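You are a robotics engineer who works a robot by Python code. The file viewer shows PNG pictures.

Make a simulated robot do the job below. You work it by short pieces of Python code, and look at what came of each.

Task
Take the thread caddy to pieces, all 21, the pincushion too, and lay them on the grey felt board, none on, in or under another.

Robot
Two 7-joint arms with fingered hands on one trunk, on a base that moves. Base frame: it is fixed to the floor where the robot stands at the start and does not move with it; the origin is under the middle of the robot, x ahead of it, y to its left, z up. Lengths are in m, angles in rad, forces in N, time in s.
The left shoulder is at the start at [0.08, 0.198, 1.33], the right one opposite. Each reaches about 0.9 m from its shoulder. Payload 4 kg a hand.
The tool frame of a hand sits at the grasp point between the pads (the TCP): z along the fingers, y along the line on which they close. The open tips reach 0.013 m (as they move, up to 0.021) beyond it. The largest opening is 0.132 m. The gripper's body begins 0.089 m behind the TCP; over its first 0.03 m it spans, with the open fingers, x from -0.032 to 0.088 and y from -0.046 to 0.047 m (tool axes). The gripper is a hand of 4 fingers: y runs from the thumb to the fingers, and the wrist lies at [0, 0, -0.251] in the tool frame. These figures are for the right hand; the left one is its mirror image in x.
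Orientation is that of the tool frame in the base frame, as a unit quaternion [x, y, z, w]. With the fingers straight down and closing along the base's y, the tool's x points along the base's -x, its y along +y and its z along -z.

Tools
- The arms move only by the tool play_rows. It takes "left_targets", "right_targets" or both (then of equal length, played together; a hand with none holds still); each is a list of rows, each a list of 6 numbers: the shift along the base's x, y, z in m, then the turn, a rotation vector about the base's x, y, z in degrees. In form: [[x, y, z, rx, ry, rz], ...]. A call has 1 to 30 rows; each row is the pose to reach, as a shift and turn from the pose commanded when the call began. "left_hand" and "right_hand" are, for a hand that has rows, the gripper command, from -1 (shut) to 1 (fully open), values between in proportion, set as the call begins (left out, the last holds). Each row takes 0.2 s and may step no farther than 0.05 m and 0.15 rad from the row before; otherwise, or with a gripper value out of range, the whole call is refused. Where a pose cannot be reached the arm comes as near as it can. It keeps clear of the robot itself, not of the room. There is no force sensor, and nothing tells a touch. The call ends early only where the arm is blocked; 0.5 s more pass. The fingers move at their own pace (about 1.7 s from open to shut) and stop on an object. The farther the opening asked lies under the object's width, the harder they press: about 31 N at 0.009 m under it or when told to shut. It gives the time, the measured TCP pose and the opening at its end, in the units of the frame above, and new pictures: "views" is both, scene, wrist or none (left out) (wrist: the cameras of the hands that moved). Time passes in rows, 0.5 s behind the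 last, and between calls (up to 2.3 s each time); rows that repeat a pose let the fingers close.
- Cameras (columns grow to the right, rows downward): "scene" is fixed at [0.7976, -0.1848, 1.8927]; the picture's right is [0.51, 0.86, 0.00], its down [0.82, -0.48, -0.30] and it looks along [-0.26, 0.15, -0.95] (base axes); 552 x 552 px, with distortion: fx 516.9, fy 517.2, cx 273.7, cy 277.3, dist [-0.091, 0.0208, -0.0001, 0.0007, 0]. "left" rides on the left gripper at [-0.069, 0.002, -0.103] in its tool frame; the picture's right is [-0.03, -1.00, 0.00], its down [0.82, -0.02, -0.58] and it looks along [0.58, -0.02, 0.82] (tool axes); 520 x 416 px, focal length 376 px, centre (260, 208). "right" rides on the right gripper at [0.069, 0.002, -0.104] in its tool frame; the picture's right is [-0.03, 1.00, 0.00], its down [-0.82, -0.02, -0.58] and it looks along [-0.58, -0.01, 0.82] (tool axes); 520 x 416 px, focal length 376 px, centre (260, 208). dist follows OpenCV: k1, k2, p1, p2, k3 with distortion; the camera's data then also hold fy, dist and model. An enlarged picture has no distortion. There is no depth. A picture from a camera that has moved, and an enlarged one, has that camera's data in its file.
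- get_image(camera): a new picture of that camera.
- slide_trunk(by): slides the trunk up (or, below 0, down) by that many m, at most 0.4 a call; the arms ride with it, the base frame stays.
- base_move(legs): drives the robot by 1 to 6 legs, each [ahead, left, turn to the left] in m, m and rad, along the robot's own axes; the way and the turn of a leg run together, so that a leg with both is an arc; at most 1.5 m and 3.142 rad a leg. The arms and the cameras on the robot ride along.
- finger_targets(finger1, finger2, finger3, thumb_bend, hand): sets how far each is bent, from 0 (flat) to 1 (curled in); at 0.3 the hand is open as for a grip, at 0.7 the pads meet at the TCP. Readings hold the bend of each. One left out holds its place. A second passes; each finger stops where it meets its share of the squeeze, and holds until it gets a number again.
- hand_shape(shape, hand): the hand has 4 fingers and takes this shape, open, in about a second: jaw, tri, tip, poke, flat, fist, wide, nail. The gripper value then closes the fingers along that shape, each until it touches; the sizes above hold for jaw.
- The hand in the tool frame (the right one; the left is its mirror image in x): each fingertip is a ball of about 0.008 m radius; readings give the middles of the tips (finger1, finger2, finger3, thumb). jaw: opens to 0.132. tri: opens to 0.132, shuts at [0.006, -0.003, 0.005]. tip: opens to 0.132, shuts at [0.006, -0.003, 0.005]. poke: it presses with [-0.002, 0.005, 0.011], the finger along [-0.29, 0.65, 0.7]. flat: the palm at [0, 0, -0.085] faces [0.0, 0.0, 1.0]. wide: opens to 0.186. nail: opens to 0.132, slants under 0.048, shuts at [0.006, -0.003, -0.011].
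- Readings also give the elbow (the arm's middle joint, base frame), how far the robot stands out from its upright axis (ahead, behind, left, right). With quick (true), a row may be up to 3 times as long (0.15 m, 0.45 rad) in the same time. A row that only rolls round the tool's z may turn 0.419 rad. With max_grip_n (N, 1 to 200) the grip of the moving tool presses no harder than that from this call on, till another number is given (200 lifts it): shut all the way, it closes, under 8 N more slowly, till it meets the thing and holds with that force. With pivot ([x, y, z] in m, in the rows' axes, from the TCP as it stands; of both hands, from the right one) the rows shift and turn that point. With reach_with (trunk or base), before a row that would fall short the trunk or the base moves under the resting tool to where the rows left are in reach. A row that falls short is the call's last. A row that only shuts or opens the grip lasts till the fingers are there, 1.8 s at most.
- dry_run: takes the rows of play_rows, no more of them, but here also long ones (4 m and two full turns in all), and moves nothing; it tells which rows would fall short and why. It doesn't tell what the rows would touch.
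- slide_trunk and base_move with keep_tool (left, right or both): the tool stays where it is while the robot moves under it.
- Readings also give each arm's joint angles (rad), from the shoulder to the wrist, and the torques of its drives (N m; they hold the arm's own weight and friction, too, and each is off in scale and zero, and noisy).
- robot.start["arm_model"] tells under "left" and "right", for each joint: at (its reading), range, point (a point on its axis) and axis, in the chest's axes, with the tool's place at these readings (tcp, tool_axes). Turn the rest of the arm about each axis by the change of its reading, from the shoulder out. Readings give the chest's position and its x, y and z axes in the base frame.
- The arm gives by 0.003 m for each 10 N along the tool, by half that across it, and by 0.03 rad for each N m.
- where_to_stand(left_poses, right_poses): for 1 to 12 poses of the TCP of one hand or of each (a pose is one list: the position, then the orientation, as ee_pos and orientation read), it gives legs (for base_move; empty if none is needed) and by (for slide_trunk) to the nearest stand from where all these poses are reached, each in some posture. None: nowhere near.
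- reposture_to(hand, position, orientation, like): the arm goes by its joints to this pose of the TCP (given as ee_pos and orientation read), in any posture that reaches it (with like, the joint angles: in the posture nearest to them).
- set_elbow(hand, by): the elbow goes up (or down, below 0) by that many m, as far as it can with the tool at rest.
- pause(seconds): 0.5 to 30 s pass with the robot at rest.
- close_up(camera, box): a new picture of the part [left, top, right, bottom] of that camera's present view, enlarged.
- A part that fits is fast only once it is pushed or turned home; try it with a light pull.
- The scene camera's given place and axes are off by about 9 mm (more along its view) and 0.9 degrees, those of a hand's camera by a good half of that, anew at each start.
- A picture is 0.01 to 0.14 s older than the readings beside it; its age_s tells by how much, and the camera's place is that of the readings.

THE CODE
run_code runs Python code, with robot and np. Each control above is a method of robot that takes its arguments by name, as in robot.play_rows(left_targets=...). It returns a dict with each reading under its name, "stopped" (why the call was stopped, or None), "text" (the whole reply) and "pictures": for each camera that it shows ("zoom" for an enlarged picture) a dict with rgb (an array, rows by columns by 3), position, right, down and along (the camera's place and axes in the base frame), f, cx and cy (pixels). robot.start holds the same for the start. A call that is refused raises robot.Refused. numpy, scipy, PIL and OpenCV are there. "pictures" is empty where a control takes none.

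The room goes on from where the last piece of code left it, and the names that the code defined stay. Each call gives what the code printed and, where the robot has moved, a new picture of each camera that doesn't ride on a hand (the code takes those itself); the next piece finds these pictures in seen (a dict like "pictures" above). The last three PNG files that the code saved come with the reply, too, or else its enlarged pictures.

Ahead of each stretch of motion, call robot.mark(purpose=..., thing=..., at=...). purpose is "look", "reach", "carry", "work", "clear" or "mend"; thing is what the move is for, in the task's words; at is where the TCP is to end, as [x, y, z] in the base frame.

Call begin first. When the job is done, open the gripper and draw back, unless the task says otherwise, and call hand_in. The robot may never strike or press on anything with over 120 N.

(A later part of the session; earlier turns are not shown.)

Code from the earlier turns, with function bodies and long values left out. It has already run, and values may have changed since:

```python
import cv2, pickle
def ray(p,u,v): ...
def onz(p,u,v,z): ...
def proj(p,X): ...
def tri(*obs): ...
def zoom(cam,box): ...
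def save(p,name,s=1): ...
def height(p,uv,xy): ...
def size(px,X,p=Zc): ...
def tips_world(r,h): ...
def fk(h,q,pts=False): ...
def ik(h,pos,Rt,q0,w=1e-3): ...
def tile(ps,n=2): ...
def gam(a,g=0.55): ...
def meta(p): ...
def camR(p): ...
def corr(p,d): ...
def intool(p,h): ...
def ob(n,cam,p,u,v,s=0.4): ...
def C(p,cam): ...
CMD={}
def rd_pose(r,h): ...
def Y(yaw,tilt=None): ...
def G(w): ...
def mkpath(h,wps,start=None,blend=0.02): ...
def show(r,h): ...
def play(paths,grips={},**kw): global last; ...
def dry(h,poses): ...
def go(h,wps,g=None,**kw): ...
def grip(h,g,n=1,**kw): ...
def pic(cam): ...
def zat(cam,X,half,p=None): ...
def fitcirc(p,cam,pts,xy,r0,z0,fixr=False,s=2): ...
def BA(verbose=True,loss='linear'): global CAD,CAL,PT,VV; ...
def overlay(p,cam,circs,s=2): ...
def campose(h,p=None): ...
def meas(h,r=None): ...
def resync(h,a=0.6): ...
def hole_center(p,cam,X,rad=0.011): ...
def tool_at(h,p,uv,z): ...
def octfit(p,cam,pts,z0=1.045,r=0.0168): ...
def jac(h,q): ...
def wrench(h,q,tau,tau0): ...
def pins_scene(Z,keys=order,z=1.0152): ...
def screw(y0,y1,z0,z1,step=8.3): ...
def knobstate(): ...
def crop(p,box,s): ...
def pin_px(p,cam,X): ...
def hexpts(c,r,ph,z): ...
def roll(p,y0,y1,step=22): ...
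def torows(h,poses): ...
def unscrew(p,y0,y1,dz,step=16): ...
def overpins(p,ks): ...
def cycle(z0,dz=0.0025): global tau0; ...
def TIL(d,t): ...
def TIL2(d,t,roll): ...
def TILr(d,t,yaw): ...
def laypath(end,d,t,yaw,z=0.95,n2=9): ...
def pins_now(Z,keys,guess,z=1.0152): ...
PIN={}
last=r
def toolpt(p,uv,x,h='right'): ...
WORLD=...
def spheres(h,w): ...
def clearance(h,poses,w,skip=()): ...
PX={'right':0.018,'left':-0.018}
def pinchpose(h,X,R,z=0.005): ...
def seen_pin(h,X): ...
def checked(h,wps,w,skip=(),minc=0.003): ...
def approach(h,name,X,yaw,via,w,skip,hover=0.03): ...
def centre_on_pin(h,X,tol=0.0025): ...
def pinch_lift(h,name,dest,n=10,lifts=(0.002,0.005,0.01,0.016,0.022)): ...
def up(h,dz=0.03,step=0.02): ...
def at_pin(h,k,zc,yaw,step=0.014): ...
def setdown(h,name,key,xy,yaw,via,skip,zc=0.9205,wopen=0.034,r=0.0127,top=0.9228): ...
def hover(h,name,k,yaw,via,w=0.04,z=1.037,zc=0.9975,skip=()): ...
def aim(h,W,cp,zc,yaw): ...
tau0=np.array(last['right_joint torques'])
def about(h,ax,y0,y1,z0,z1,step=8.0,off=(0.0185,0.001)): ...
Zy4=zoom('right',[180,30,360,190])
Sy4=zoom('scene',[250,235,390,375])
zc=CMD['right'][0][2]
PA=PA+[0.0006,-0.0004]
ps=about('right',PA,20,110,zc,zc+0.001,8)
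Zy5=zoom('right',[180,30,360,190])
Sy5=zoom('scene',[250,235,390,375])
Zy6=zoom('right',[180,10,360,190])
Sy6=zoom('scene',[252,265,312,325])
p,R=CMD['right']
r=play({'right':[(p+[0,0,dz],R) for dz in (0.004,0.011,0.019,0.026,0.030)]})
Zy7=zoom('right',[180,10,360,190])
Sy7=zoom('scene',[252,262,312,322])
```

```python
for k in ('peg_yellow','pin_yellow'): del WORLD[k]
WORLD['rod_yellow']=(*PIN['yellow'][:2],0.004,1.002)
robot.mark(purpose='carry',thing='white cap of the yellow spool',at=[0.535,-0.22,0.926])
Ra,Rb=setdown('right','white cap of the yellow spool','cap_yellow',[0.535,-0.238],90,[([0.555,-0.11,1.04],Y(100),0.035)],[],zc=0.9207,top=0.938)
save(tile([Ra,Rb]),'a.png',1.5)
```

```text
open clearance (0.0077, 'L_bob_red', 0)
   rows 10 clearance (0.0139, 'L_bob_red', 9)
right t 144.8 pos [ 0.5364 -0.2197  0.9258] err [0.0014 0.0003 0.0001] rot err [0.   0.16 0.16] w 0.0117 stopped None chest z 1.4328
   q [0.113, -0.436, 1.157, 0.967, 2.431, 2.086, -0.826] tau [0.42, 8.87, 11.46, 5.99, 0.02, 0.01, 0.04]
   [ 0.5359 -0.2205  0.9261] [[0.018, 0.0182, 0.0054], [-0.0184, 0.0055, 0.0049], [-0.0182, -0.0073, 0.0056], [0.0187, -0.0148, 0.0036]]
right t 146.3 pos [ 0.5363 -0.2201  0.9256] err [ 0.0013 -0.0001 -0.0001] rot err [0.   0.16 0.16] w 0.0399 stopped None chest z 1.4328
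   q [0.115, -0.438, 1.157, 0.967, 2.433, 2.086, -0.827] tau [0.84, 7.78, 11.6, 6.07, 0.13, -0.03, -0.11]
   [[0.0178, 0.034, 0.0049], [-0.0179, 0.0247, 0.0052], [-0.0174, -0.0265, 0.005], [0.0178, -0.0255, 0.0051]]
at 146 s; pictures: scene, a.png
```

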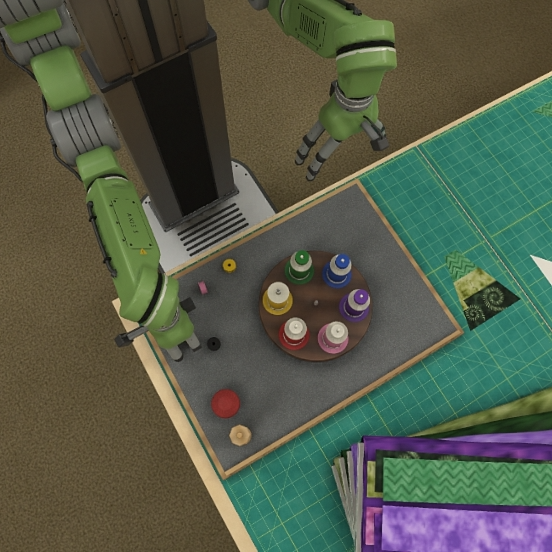

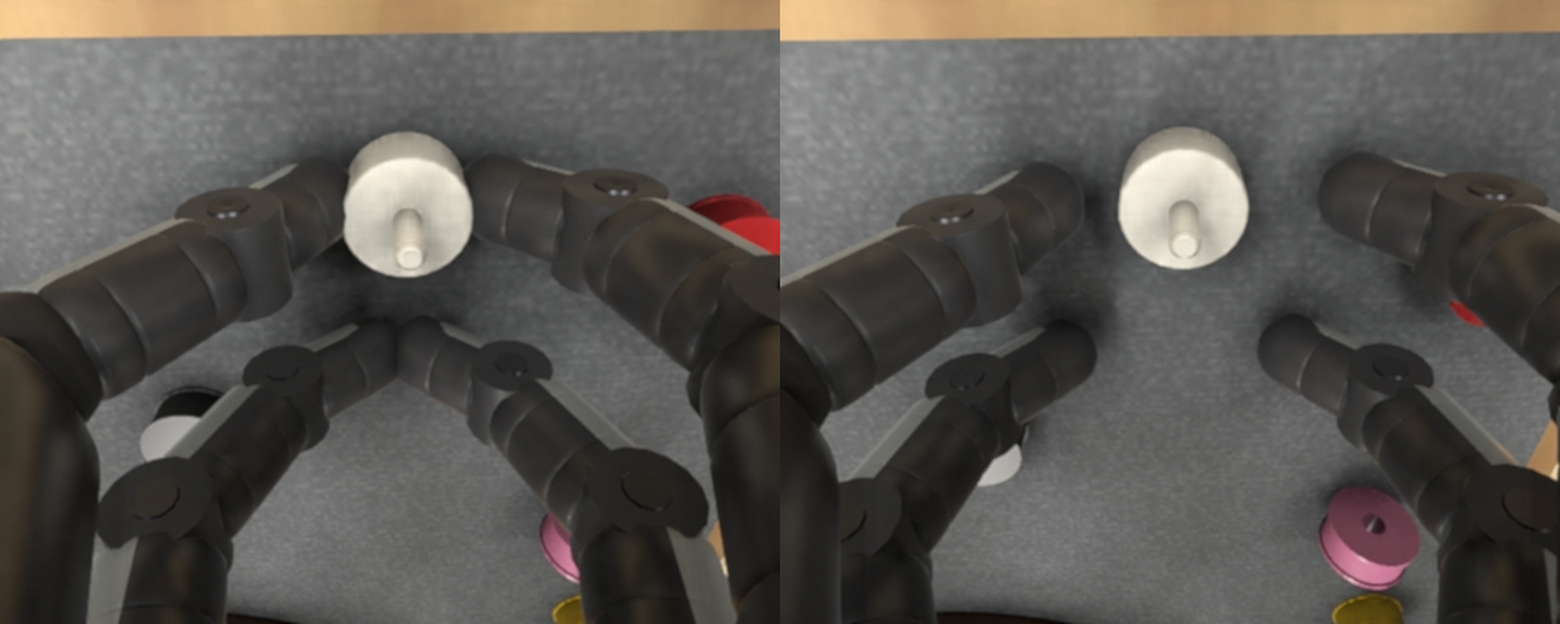

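```python
from scipy import ndimage, optimize
def edgefit(p,cam,xy,circs,search=0.004):
    pc=C(p,cam); g=cv2.GaussianBlur(p['rgb'].astype(np.float32),(0,0),1.2); a=np.linspace(0,2*np.pi,90,endpoint=False); u=np.c_[np.cos(a),np.sin(a),0*a]
    def score(c):
        s=0
        for r,z,w in circs:
            P=[proj(pc,np.r_[c,z]+u*(r+d))-0.5 for d in (-0.0005,0.0005)]
            v=[np.stack([ndimage.map_coordinates(g[...,k],[q[:,1],q[:,0]],order=1,mode='nearest') for k in range(3)],1) for q in P]
            s+=w*np.mean(np.minimum(np.linalg.norm(v[0]-v[1],axis=1),40))
        return s
    best=max(((score(np.array(xy)+[dx,dy]),dx,dy) for dx in np.arange(-search,search+1e-6,0.0005) for dy in np.arange(-search,search+1e-6,0.0005)))
    c=optimize.minimize(lambda c:-score(c/1000),(np.array(xy)+best[1:])*1000,method='Nelder-Mead',options=dict(xatol=.02,fatol=.01,initial_simplex=(np.array(xy)+best[1:])*1000+np.array([[0,0],[.3,0],[0,.3]]))).x/1000
    return c
CAPC=[(0.012,1.002,1),(0.02,0.989,0.7)]
def find(h,xy,circs,half=75):
    p=pic(h); z=zat(h,[*xy,circs[0][1]],half,p); c=edgefit(z,h,xy,circs); cp,cR=campose(h,z)
    print('   found',c,'expected',np.array(xy),'in tool',cR.inv().apply(np.r_[c,circs[0][1]]-cp))
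    return c,cp,overlay(z,h,[(*c,zz,r) for r,zz,w in circs],1)
resync('right',0.4)
hover('right','white cap of the red spool','red',-12,[(CMD['right'][0]+[0,0,0.035],None,0.02),([0.60,-0.13,1.03],Y(45),0.04)],skip=['L_cap_yellow'])
c,cp,im=find('right',PIN['red'][:2],CAPC); save(im,'a.png',1.6)
```

```text
resync right [ 0.0007 -0.0009  0.0002] [0.07 0.18 0.23]
   rows 16 clearance (0.0055, 'pin_red', 12)
right t 150.1 pos [ 0.6729 -0.0376  1.0374] err [0.0009 0.0014 0.0004] rot err [ 0.   -0.    0.29] w 0.0407 stopped None chest z 1.4332
   q [-0.269, 0.377, 0.66, 0.871, 2.19, 2.456, 1.094] tau [0.26, 17.37, 12.43, 5.86, 0.16, -0.03, -0.1]
   found [ 0.6544 -0.0332] expected [ 0.6544 -0.0352] in tool [0.0179 0.0011 0.0345]
at 150 s; pictures: scene, a.png
```

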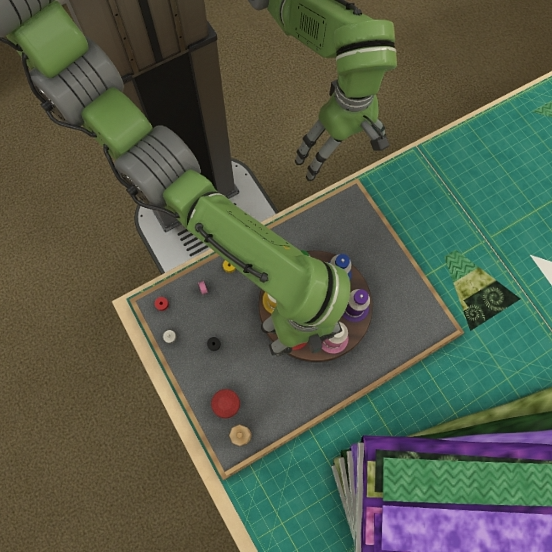

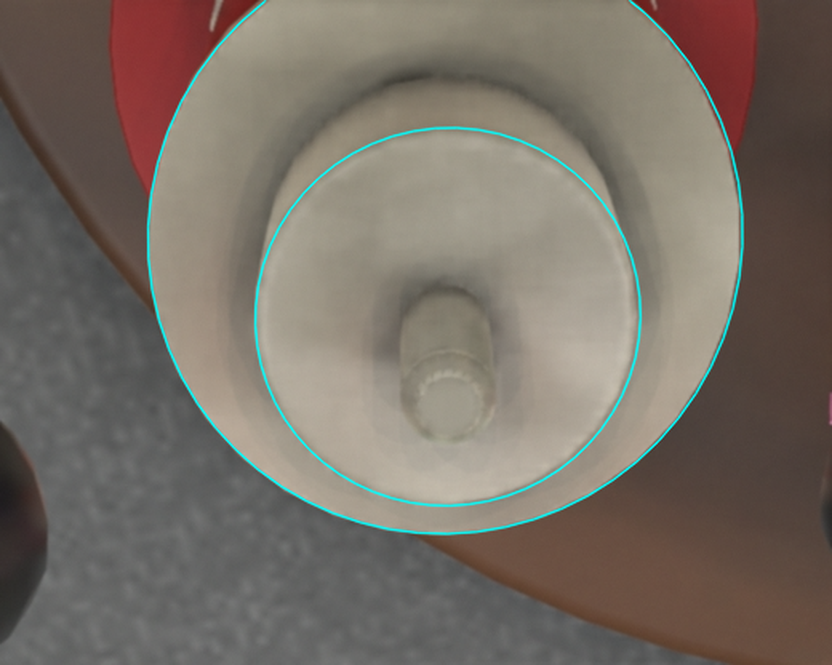

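```python
def cap_grip(h,k,c,cp,yaw):
    global tau0
    tp=aim(h,np.r_[c,1.002],cp,0.9975,yaw)
    ps=checked(h,[(tp+[0,0,0.008],Y(yaw),0.016),(tp,Y(yaw),0.008)],0.046,['spool_'+k],minc=0.002)
    play({h:ps}); tau0=np.array(last[h+'_joint torques']); m=meas(h)[0]; print('   at',m)
    if abs(m[2]-1.0025)>0.0015: raise RuntimeError('height')
    r=grip(h,-1,3,max_grip_n=200); print('  ',r[h+'_fingertips'])
def cap_twist(h,k,name,y0,y1,pull=0.003):
    p,R=CMD[h]; off=(PX[h]*1.02,0.0005); ax=(p+R.apply([*off,0]))[:2]
    robot.mark(purpose='work',thing=name,at=[float(v) for v in p+[0,0,pull]])
    a=about(h,ax,y0,y1,p[2],p[2],8,off); n=len(a)
    ps=[(q+[0,0,pull*min(1,(i+1)/3)+0.0008*i/n],Rq) for i,(q,Rq) in enumerate(a)]
    cl=clearance(h,ps,0.012,['spool_'+k,'peg_'+k,'pin_'+k]); t=dry(h,ps); print('   clearance',cl)
    if cl[0]<0.001 or 'every row' not in t: raise RuntimeError(str(cl)+t)
    r=play({h:ps}); ft=np.array(r[h+'_fingertips']); print('  ',r[h+'_fingertips'],'gap',round(ft[0,1]-ft[3,1],4),meas(h)[0])
    print('   wrench',wrench(h,last[h+'_joint angles'],last[h+'_joint torques'],tau0))
    return zoom(h,[180,30,360,190] if h=='right' else [160,30,340,190])
cap_grip('right','red',c,cp,-12); Za_=zoom('right',[180,30,360,190])
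Zb_=cap_twist('right','red','white cap of the red spool',-12,90); save(tile([Za_,Zb_]),'a.png',1.4)
```

```text
rows 4 clearance (0.003, 'peg_pink', 3)
right t 151.4 pos [ 0.6749 -0.038   1.0019] err [ 0.0025 -0.     -0.0006] rot err [-0.1   0.13  0.29] w 0.0407 stopped None chest z 1.4332
   q [-0.271, 0.398, 0.548, 0.894, 2.281, 2.328, 1.189] tau [0.44, 17.19, 11.94, 6.67, 0.17, -0.07, -0.02]
   at [ 0.6736 -0.0371  1.0018]
right t 153.3 pos [ 0.6739 -0.0377  1.0029] err [0.0015 0.0003 0.0004] rot err [0.01 0.11 0.18] w 0.0145 stopped None chest z 1.4332
   q [-0.269, 0.398, 0.548, 0.894, 2.283, 2.33, 1.187] tau [0.88, 15.66, 11.06, 5.48, -0.27, -0.19, -0.09]
   [[0.0178, 0.0197, 0.0049], [-0.0186, 0.0066, 0.0061], [-0.0186, -0.0061, 0.0064], [0.018, -0.0201, 0.0054]]
   clearance (0.0074, 'peg_pink', 12)
right t 156.3 pos [ 0.6559 -0.0164  1.0061] err [ 0.0008 -0.0011 -0.0002] rot err [ 0.08 -0.24  0.  ] w 0.0139 stopped None chest z 1.4326
   q [-0.319, 0.257, 0.846, 0.688, 2.342, 2.236, -0.478] tau [-0.07, 15.55, 12.17, 5.5, 0.52, 0.46, -0.06]
   [[0.0179, 0.0152, 0.0048], [-0.0183, 0.0042, 0.0029], [-0.0176, -0.0034, 0.0044], [0.0185, -0.0153, 0.004]] gap 0.0305 [ 0.6553 -0.0159  1.0062]
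   wrench [-2.89  0.22 -0.05  0.04 -0.01  0.05]
at 156 s; pictures: scene, a.png
```

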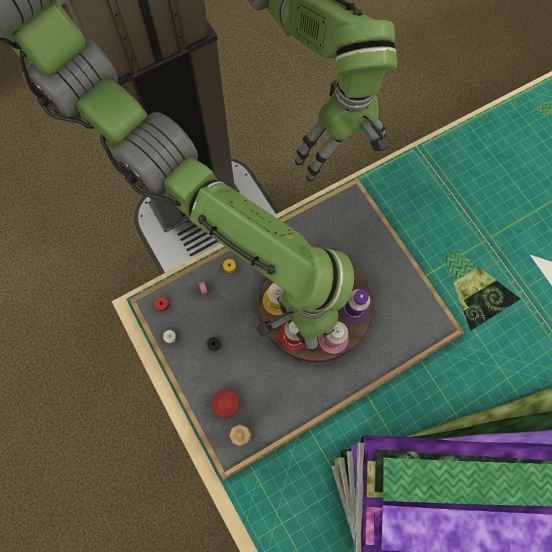

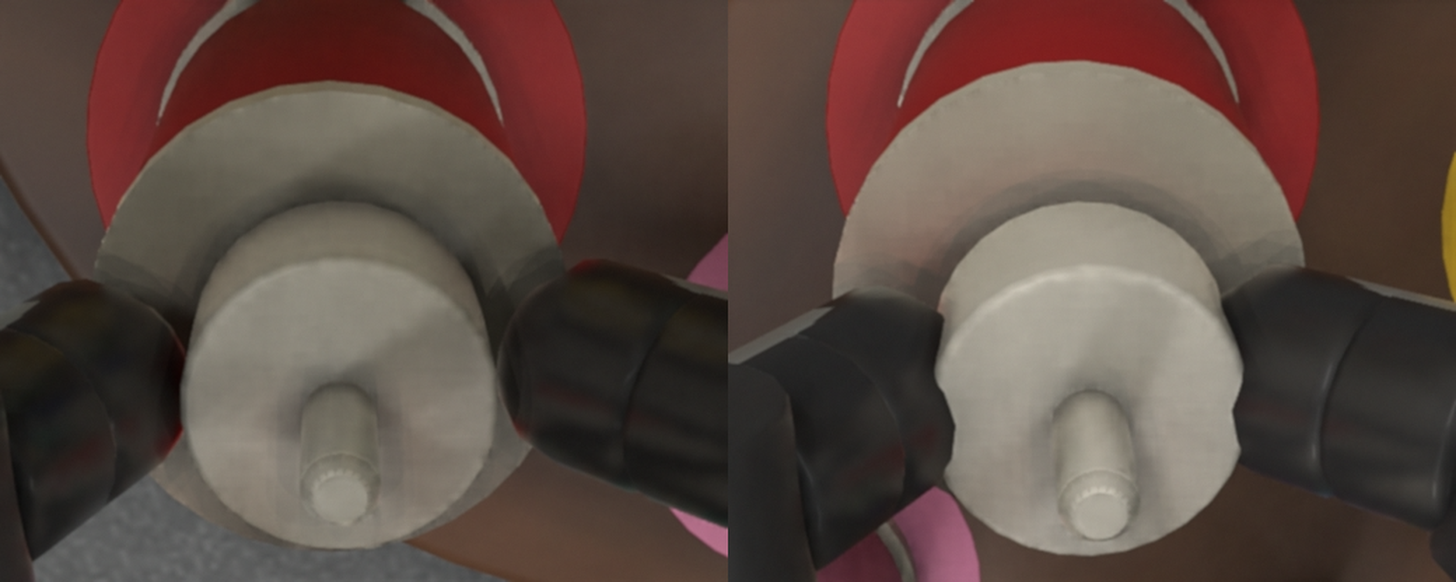

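```python
def cap_lift(h,k,name,dest):
    robot.mark(purpose='carry',thing=name,at=[float(v) for v in dest])
    p,R=CMD[h]
    r=play({h:[(p+[0,0,dz],R) for dz in (0.001,0.004,0.009,0.016,0.023,0.029)]},{h:-1},max_grip_n=8); ft=np.array(r[h+'_fingertips']); gap=ft[0,1]-ft[3,1]; print('   gap',gap)
    if not 0.028<gap<0.04: raise RuntimeError('grip lost?')
    for kk in ('peg_'+k,'pin_'+k): del WORLD[kk]
    WORLD['rod_'+k]=(*PIN[k][:2],0.004,1.002); return pic(h)
Rl=cap_lift('right','red','white cap of the red spool',pinchpose('right',[0.60,-0.238,0.9207],Y(90)))
Ra,Rb=setdown('right','white cap of the red spool','cap_red',[0.60,-0.238],90,[([0.625,-0.115,1.03],None,0.035)],[],zc=0.9207,top=0.938)
save(tile([Rl,Ra,Rb],3),'a.png',1.1)
```

```text
right t 157.9 pos [ 0.6551 -0.0148  1.0344] err [ 0.      0.0005 -0.0009] rot err [ 0.16 -0.   -0.08] w 0.0147 stopped None chest z 1.4325
   q [-0.321, 0.257, 0.922, 0.663, 2.283, 2.328, -0.538] tau [1.08, 17.08, 11.78, 6.15, 0.06, 0.02, -0.03]
   gap 0.0324
   open clearance (-0.0043, 'L_cap_yellow', 0)
   rows 10 clearance (0.0032, 'L_cap_yellow', 9)
right t 160.1 pos [ 0.6015 -0.2201  0.9249] err [ 0.0015 -0.0001 -0.0008] rot err [ 0.16 -0.   -0.08] w 0.0156 stopped None chest z 1.4321
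   q [0.098, -0.115, 0.956, 0.836, 2.445, 2.065, -0.792] tau [-0.24, 11.25, 10.97, 6.08, 0.21, -0.22, -0.09]
   [ 0.6011 -0.2208  0.9257] [[0.0177, 0.0171, 0.0048], [-0.0178, 0.0055, 0.0042], [-0.018, -0.0048, 0.0044], [0.0177, -0.0172, 0.0043]]
right t 161.6 pos [ 0.6018 -0.2193  0.926 ] err [0.0018 0.0007 0.0003] rot err [ 0.08 -0.08 -0.08] w 0.0364 stopped None chest z 1.4321
   q [0.096, -0.115, 0.956, 0.838, 2.445, 2.063, -0.792] tau [0.59, 9.92, 10.57, 5.68, 0.06, 0.23, 0.02]
   [[0.0182, 0.0292, 0.0047], [-0.0173, 0.0238, 0.0044], [-0.0183, -0.0255, 0.0049], [0.0175, -0.0265, 0.006]]
at 162 s; pictures: scene, a.png
```

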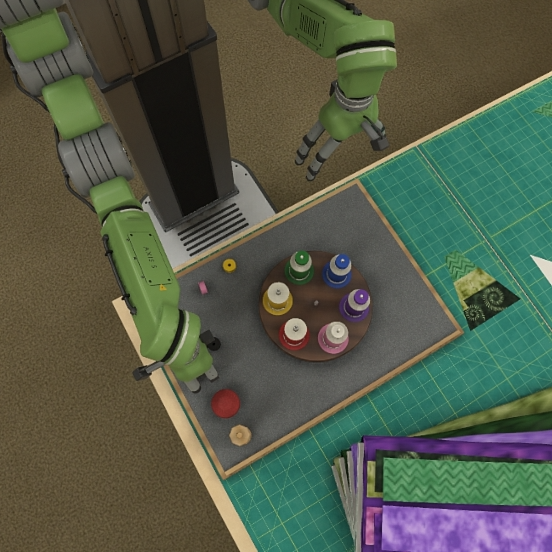

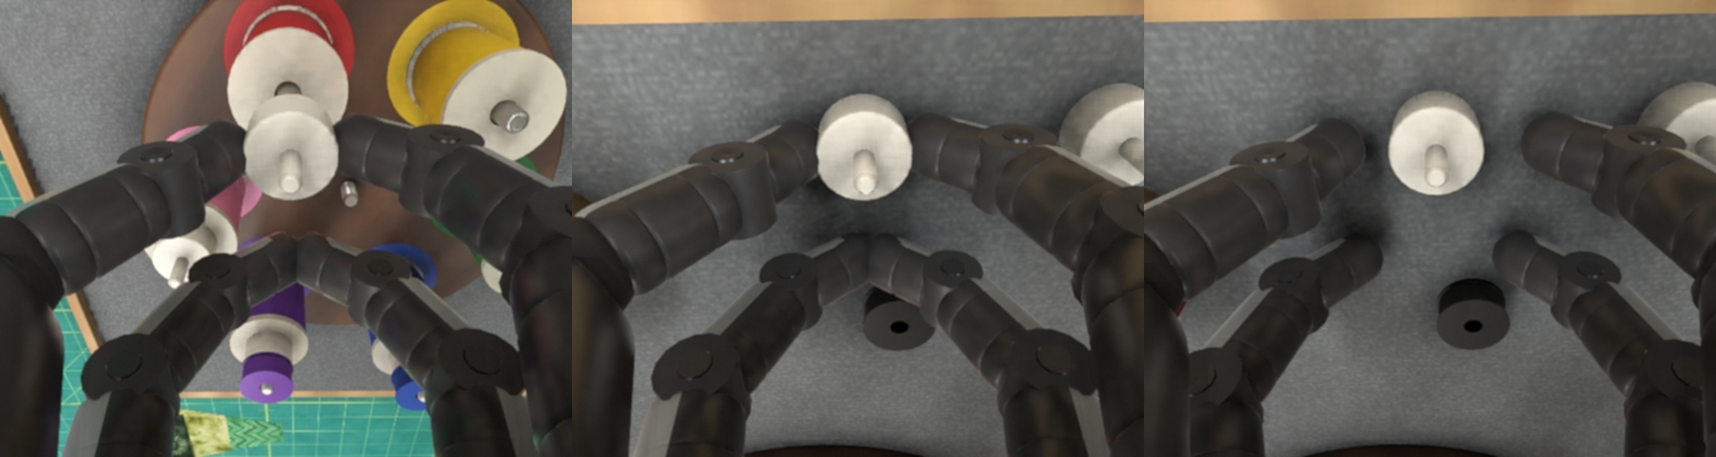

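```python
def capworld(key,xy): WORLD['L_'+key]=(xy[0],xy[1],0.0122,0.9245); WORLD['L_'+key+'_pin']=(xy[0],xy[1],0.003,0.938)
capworld('cap_yellow',(0.535,-0.238)); capworld('cap_red',(0.601,-0.238))
for xy in ((0.70,-0.115),(0.71,-0.11),(0.715,-0.12)):
    for yaw in (0,30,60,90):
        tp=pinchpose('right',[*xy,0.9207],Y(yaw)); print(xy,yaw,clearance('right',[(tp,Y(yaw))],0.046),dry('right',[(tp,Y(yaw))])[:60])
hover('right','white cap of the pink spool','pink',-38,[(CMD['right'][0]+[0,0,0.04],None,0.02),([0.64,-0.11,1.04],Y(35),0.04)],z=1.04,skip=['L_cap_red','L_cap_red_pin'])
c,cp,im=find('right',PIN['pink'][:2],CAPC); save(im,'a.png',1.3)
```

```text
(0.7, -0.115) 0 (0.0053, 'cushion', 0) every row is in reach
(0.7, -0.115) 30 (0.0006, 'base', 0) every row is in reach
(0.7, -0.115) 60 (-0.0082, 'base', 0) every row is in reach
(0.7, -0.115) 90 (-0.0038, 'base', 0) every row is in reach
(0.71, -0.11) 0 (0.0094, 'base', 0) every row is in reach
(0.71, -0.11) 30 (0.0009, 'base', 0) every row is in reach
(0.71, -0.11) 60 (-0.008, 'base', 0) every row is in reach
(0.71, -0.11) 90 (-0.0053, 'base', 0) every row is in reach
(0.715, -0.12) 0 (0.0029, 'cushion', 0) every row is in reach
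(0.715, -0.12) 30 (0.0118, 'base', 0) every row is in reach
(0.715, -0.12) 60 (0.0007, 'base', 0) every row is in reach
(0.715, -0.12) 90 (0.0051, 'base', 0) every row is in reach
   rows 20 clearance (0.0065, 'L_cap_yellow_pin', 0)
right t 166.0 pos [0.7143 0.0138 1.0396] err [ 0.0021  0.0002 -0.0004] rot err [-0.03  0.25 -0.07] w 0.0396 stopped None chest z 1.4332
   q [-0.337, 0.735, 0.291, 0.792, 2.306, 2.295, 1.735] tau [0.62, 20.25, 12.41, 6.37, 0.14, -0.06, -0.06]
   found [0.6973 0.0257] expected [0.6981 0.0247] in tool [0.0178 0.001  0.0362]
at 166 s; pictures: scene, a.png
```

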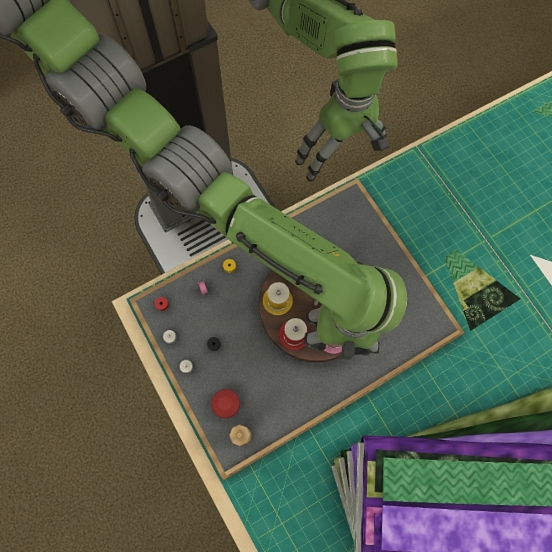

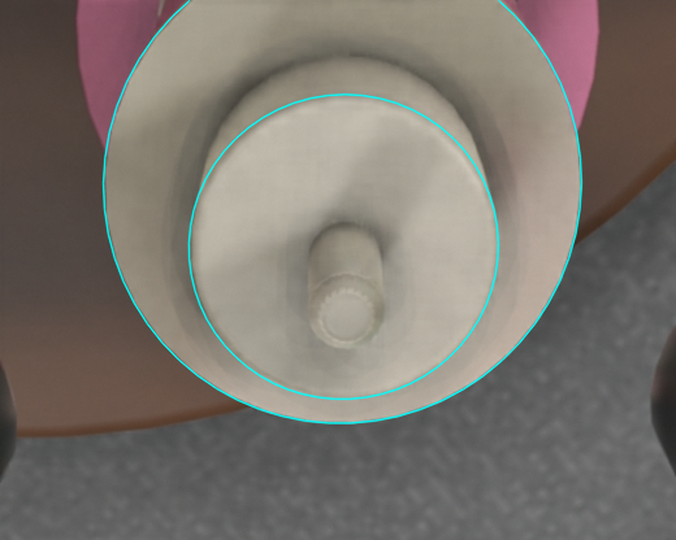

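```python
cap_grip('right','pink',c,cp,-38); Za_=zoom('right',[180,30,360,190])
Zb_=cap_twist('right','pink','white cap of the pink spool',-38,60); save(tile([Za_,Zb_]),'a.png',1.4)
```

```text
rows 4 clearance (0.0089, 'peg_pink', 3)
right t 167.3 pos [0.7135 0.016  1.0027] err [ 0.0006  0.0018 -0.0009] rot err [0.07 0.22 0.08] w 0.0396 stopped None chest z 1.4332
   q [-0.337, 0.763, 0.192, 0.771, 2.403, 2.142, 1.829] tau [1.14, 20.73, 11.88, 5.76, 0.17, -0.02, 0.0]
   at [0.7132 0.0158 1.0026]
right t 169.0 pos [0.7134 0.0159 1.0026] err [ 0.0005  0.0017 -0.001 ] rot err [0.07 0.22 0.08] w 0.015 stopped None chest z 1.4332
   q [-0.337, 0.761, 0.192, 0.773, 2.402, 2.143, 1.827] tau [0.44, 20.79, 11.7, 5.88, 0.16, 0.07, -0.13]
   [[0.0182, 0.0215, 0.0053], [-0.018, 0.0054, 0.0057], [-0.0183, -0.0077, 0.0056], [0.0179, -0.0196, 0.0051]]
   clearance (0.0059, 'bob_purple', 12)
right t 172.1 pos [0.7108 0.0429 1.0034] err [ 0.0025  0.0013 -0.004 ] rot err [ 0.51  0.03 -0.16] w 0.0155 stopped None chest z 1.4323
   q [-0.382, 0.73, 0.333, 0.627, 2.447, 2.073, 0.206] tau [0.95, 24.41, 16.17, 8.41, 0.13, 0.03, -0.08]
   [[0.0182, 0.0215, 0.0053], [-0.018, 0.0037, 0.0046], [-0.0179, -0.0051, 0.0046], [0.018, -0.0176, 0.0049]] gap 0.0391 [0.7096 0.043  1.0034]
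   wrench [-0.94 -0.43  8.37 -0.02 -0.07  0.08]
at 172 s; pictures: scene, a.png
```

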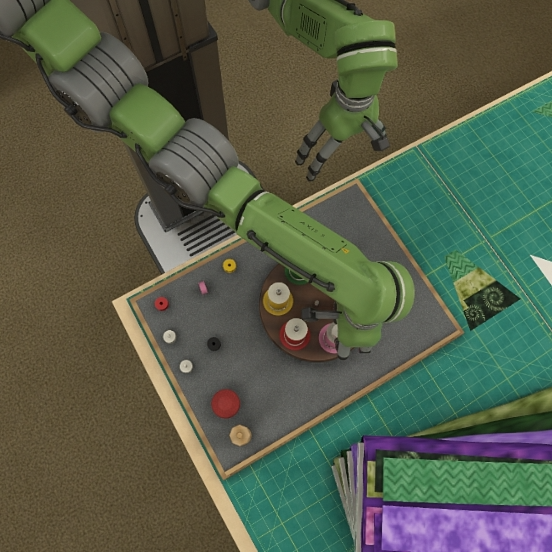

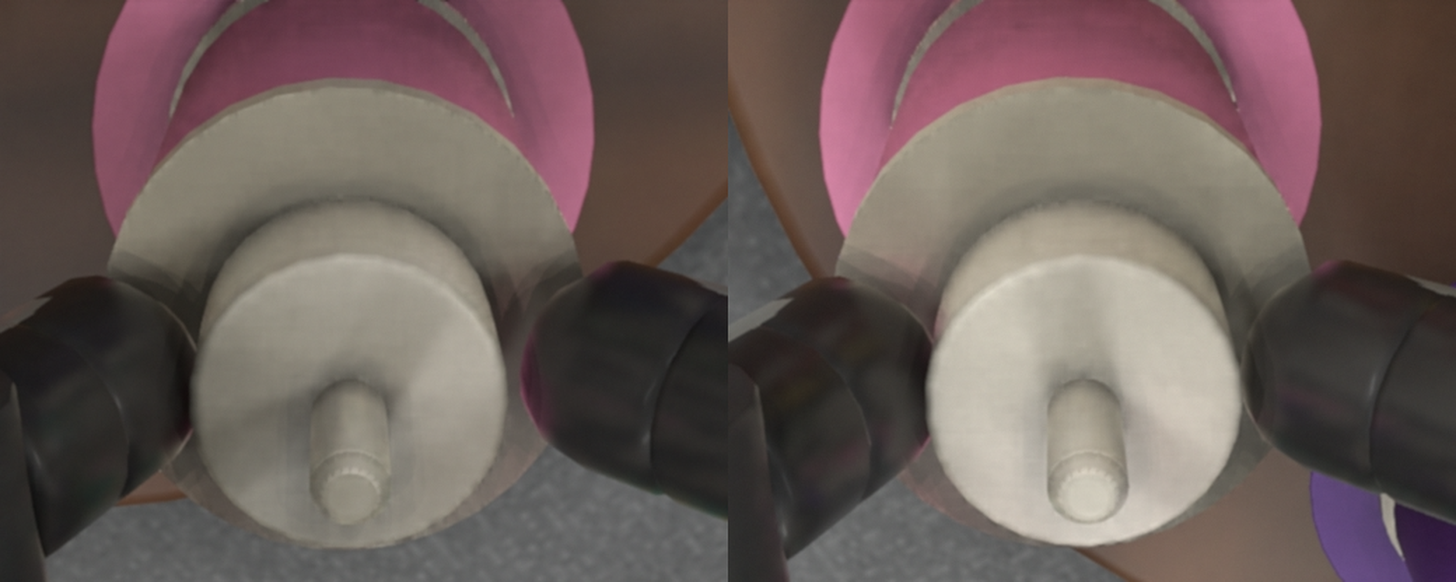

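```python
CMD_=CMD['right']; Zc_=cap_twist('right','pink','white cap of the pink spool',60,80,pull=-0.0012); save(tile([Zb_,Zc_]),'a.png',1.4)
```

```text
clearance (0.002, 'bob_purple', 1)
right t 173.0 pos [0.7031 0.0444 1.0041] err [ 0.0007  0.0005 -0.0026] rot err [ 0.4  -0.12  0.02] w 0.0156 stopped None chest z 1.4323
   q [-0.391, 0.674, 0.435, 0.572, 2.452, 2.058, -0.129] tau [1.27, 24.1, 14.53, 7.69, 0.11, 0.05, -0.16]
   [[0.0182, 0.0215, 0.0053], [-0.018, 0.0037, 0.0046], [-0.0179, -0.0051, 0.0046], [0.018, -0.0176, 0.0049]] gap 0.0391 [0.7029 0.0448 1.0041]
   wrench [-0.95 -0.83  6.64  0.02  0.    0.16]
at 173 s; pictures: scene, a.png
```

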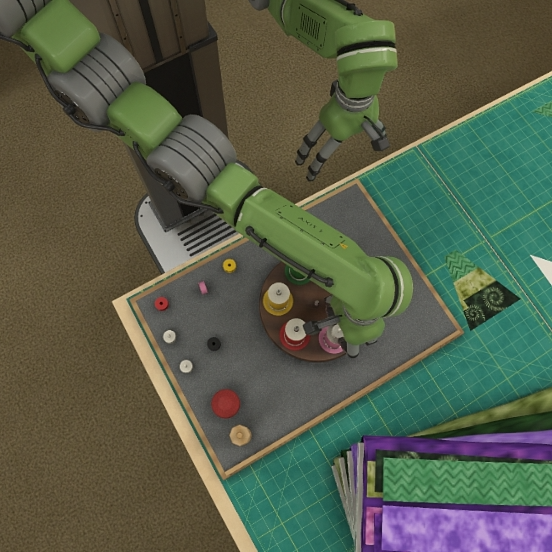

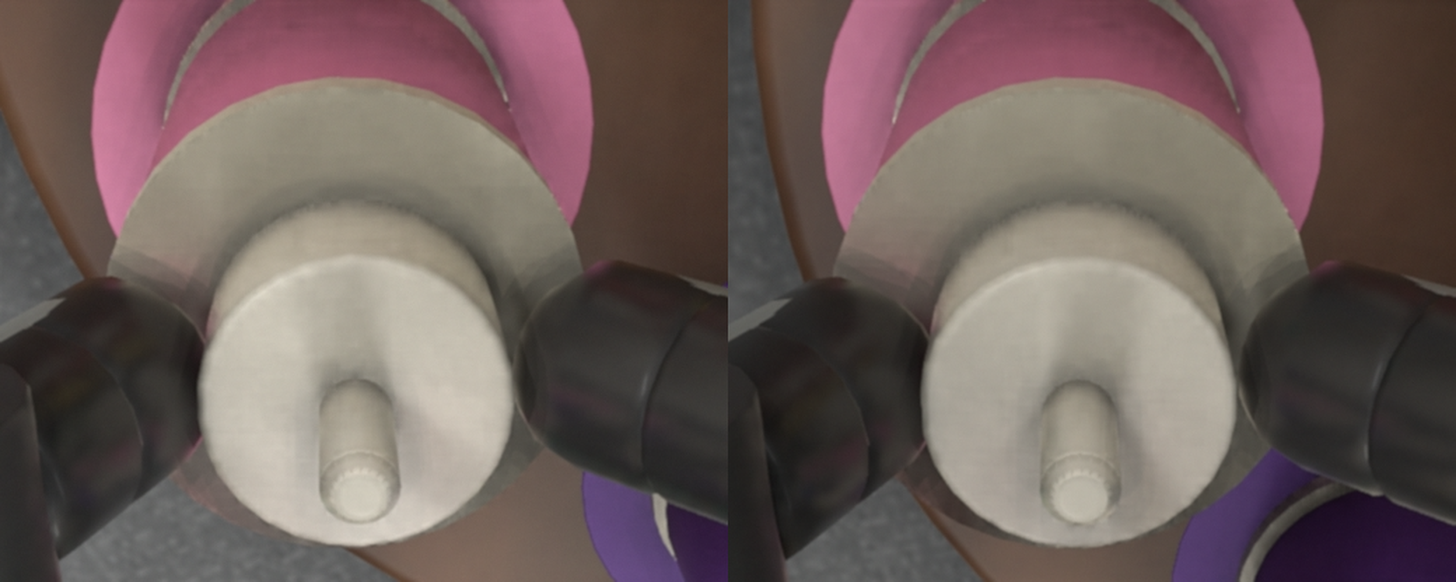

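```python
Sx0=zoom('scene',[250,235,390,375])
Zd_=cap_twist('right','pink','white cap of the pink spool',80,135,pull=0.0); save(tile([Zc_,Zd_]),'a.png',1.4)
Sx1=zoom('scene',[250,235,390,375]); save(tile([Sx0,Sx1]),'b.png',1.3)
```

```text
clearance (0.0054, 'bob_purple', 0)
right t 174.8 pos [0.6866 0.039  1.0035] err [ 0.0005 -0.0002 -0.0039] rot err [0.24 0.27 0.08] w 0.0155 stopped None chest z 1.4323
   q [-0.393, 0.546, 0.628, 0.511, 2.442, 2.077, -1.096] tau [0.61, 22.62, 15.12, 7.79, 0.09, 0.27, -0.05]
   [[0.0182, 0.0215, 0.0053], [-0.018, 0.0037, 0.0046], [-0.0179, -0.0051, 0.0046], [0.018, -0.0176, 0.0049]] gap 0.0391 [0.6868 0.0392 1.004 ]
   wrench [-2.43 -0.81  6.97 -0.07 -0.13  0.06]
at 175 s; pictures: scene, a.png, b.png
```

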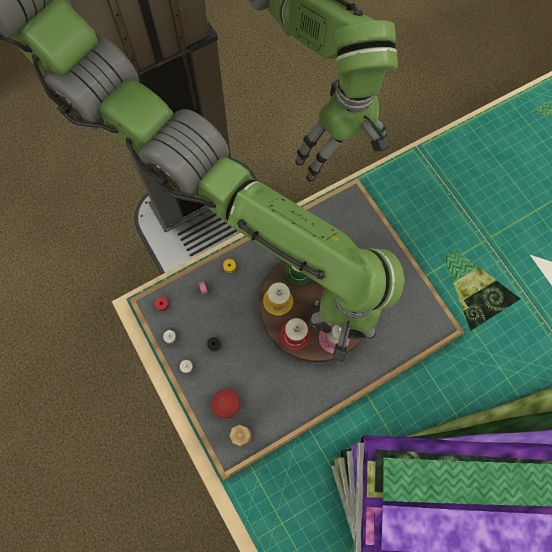

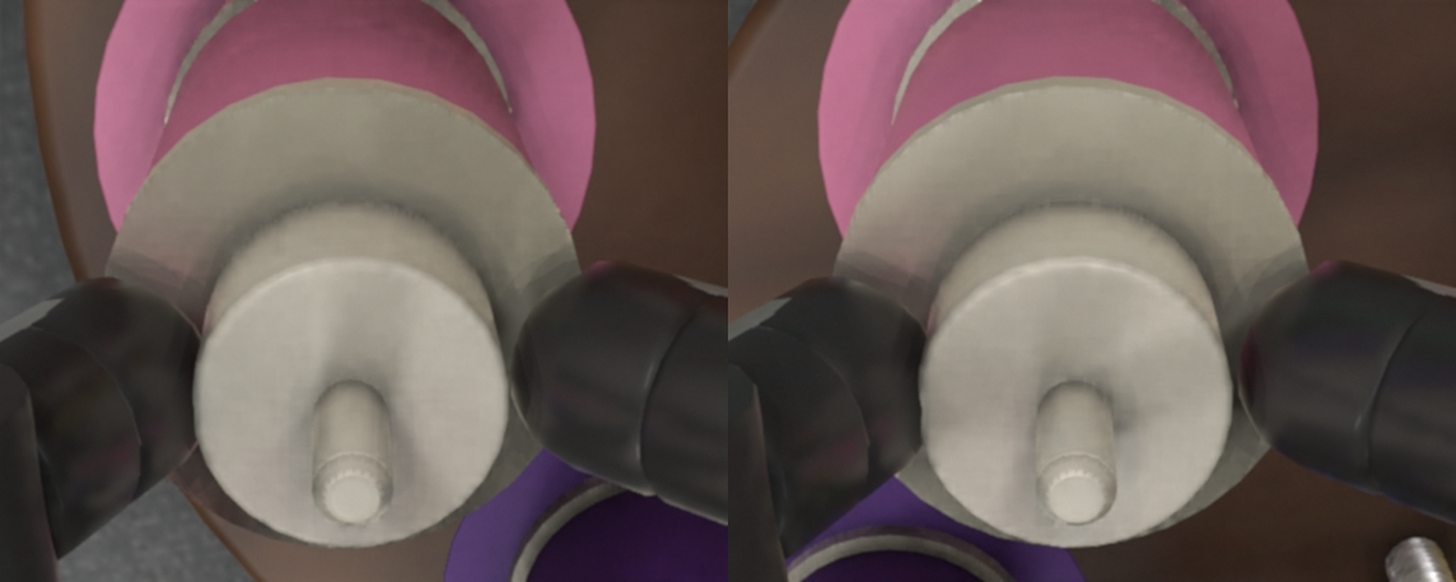

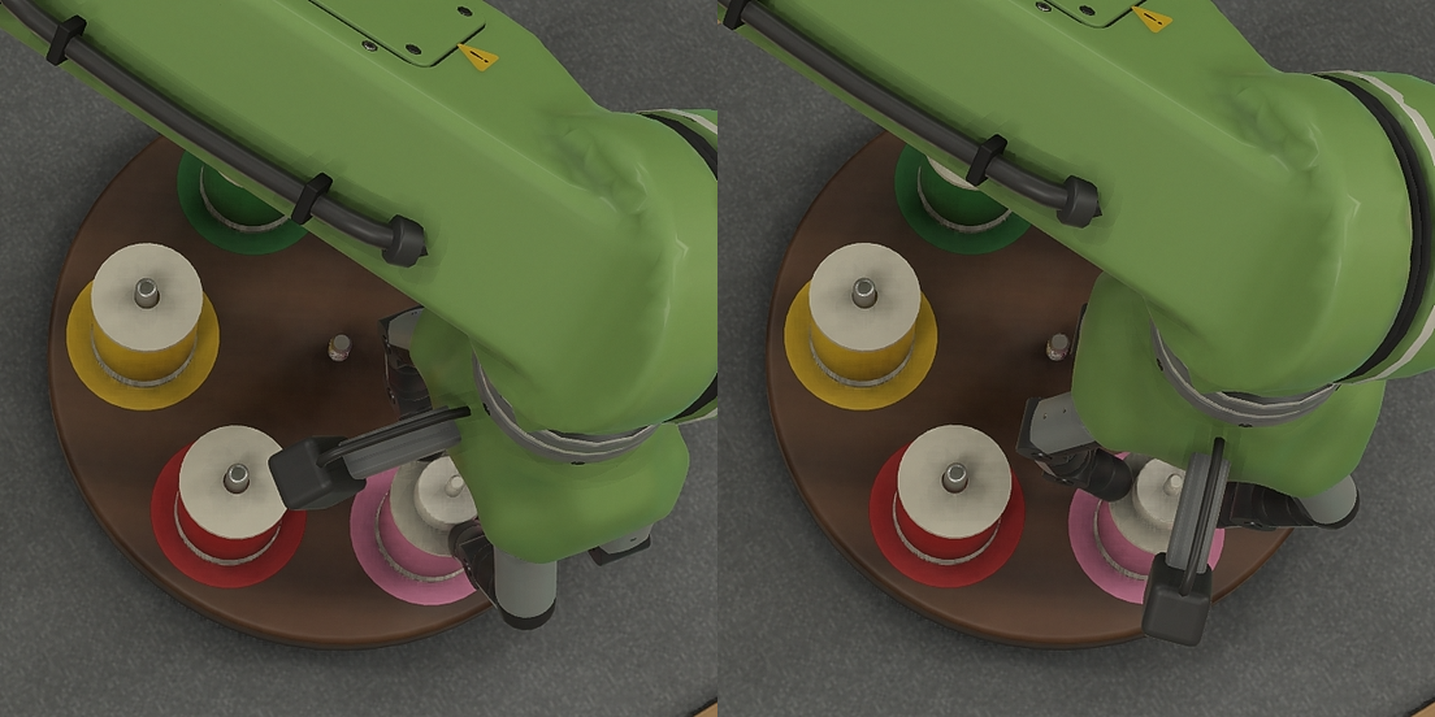

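```python
Sr=zat('scene',[*PIN['red'][:2],0.995],12); Sy=zat('scene',[*PIN['yellow'][:2],0.995],12)
save(tile([Sr,Sy]),'a.png',1.3)
Ra=pic('right'); save(Ra,'b.png',2)
save(crop(Rl,[420,50,520,160],8),'c.png')
```

```text
at 175 s; pictures: a.png, b.png, c.png
```

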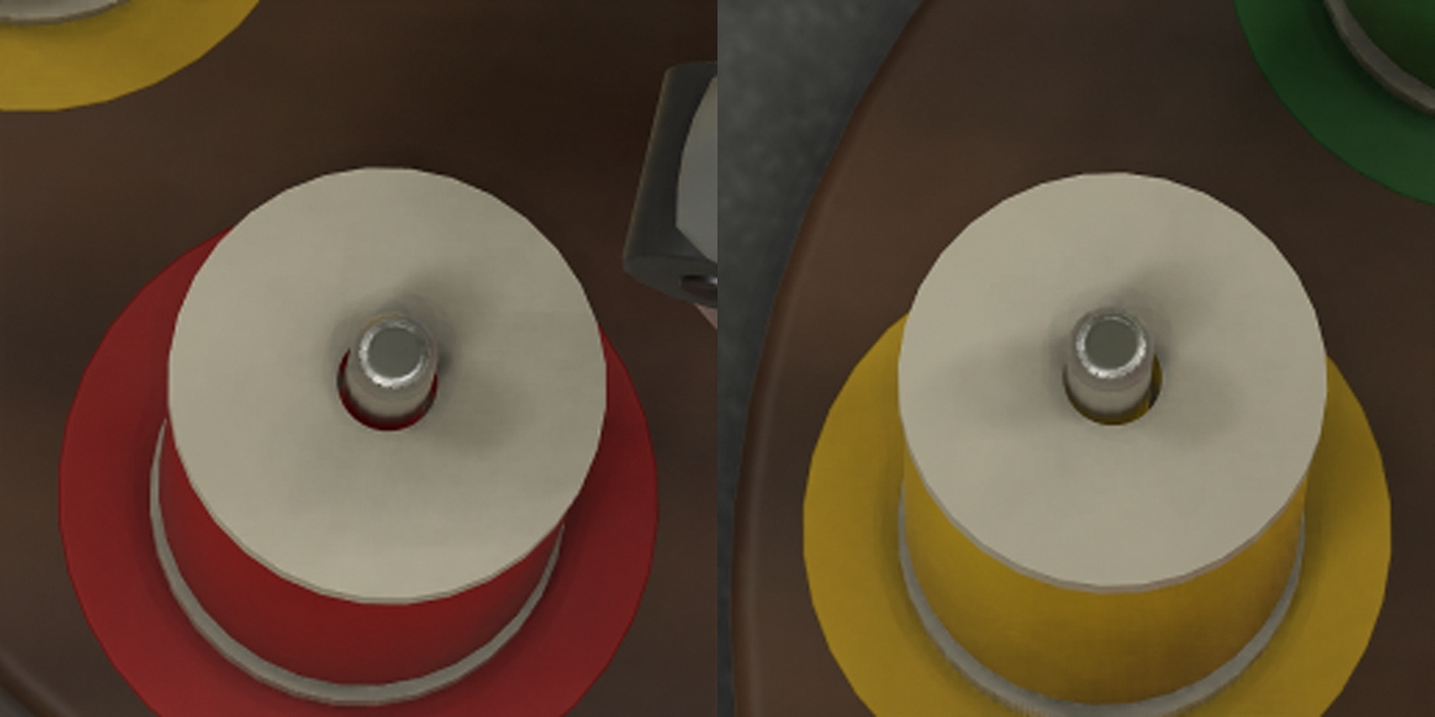

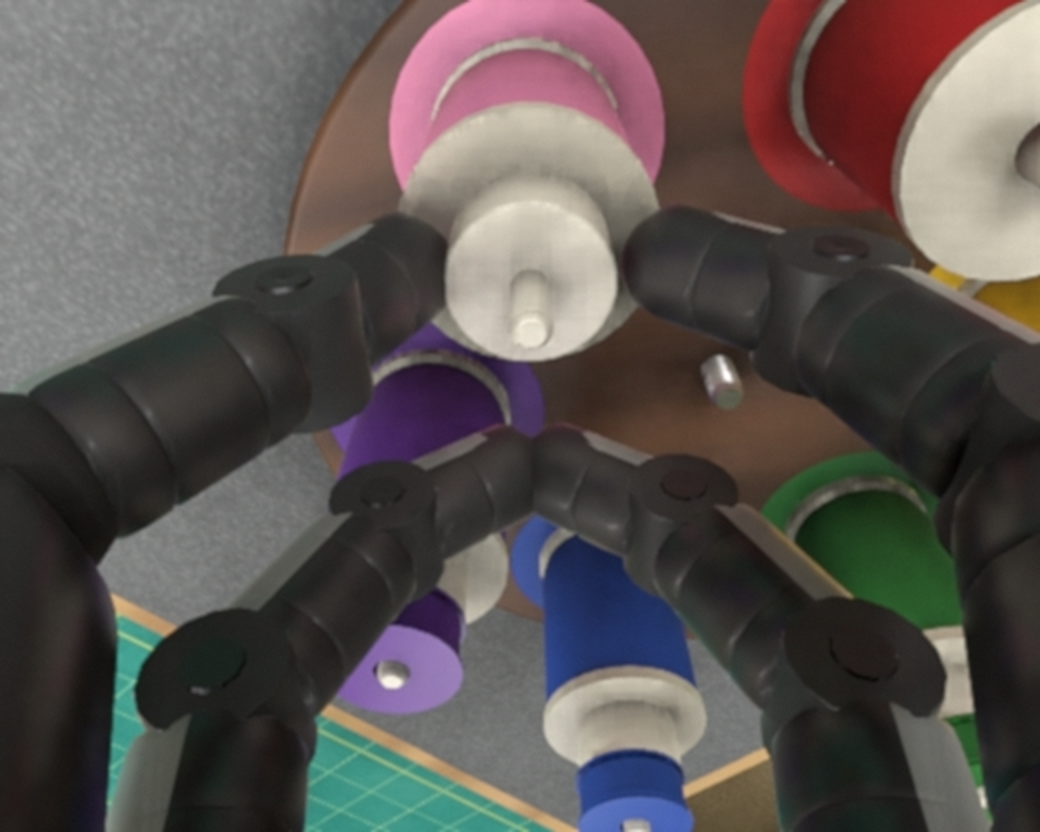

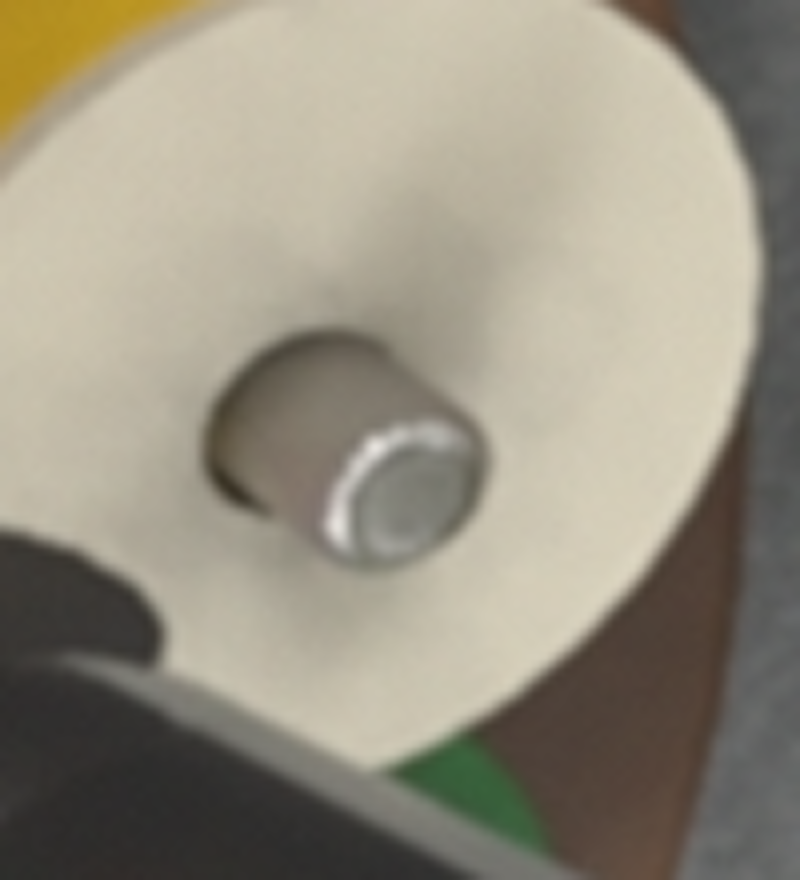

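```python
Ze_=cap_twist('right','pink','white cap of the pink spool',135,35,pull=0.0015); save(tile([Zd_,Ze_]),'a.png',1.4)
Sx2=zoom('scene',[250,235,390,375]); save(tile([Sx1,Sx2]),'b.png',1.3)
```

```text
clearance (0.003, 'bob_purple', 7)
right t 177.8 pos [0.7154 0.0364 1.0078] err [ 0.0014  0.0004 -0.0018] rot err [ 0.47  0.03 -0.2 ] w 0.0141 stopped None chest z 1.4333
   q [-0.37, 0.766, 0.288, 0.637, 2.44, 2.08, 0.628] tau [-0.2, 20.29, 11.74, 5.86, 0.47, 0.24, 0.02]
   [[0.0186, 0.0151, 0.0031], [-0.0182, 0.0041, 0.0034], [-0.018, -0.0031, 0.0029], [0.0174, -0.0126, 0.0035]] gap 0.0277 [0.7149 0.0364 1.0076]
   wrench [-1.06  1.47 -0.08 -0.09 -0.06 -0.01]
at 178 s; pictures: scene, a.png, b.png
```

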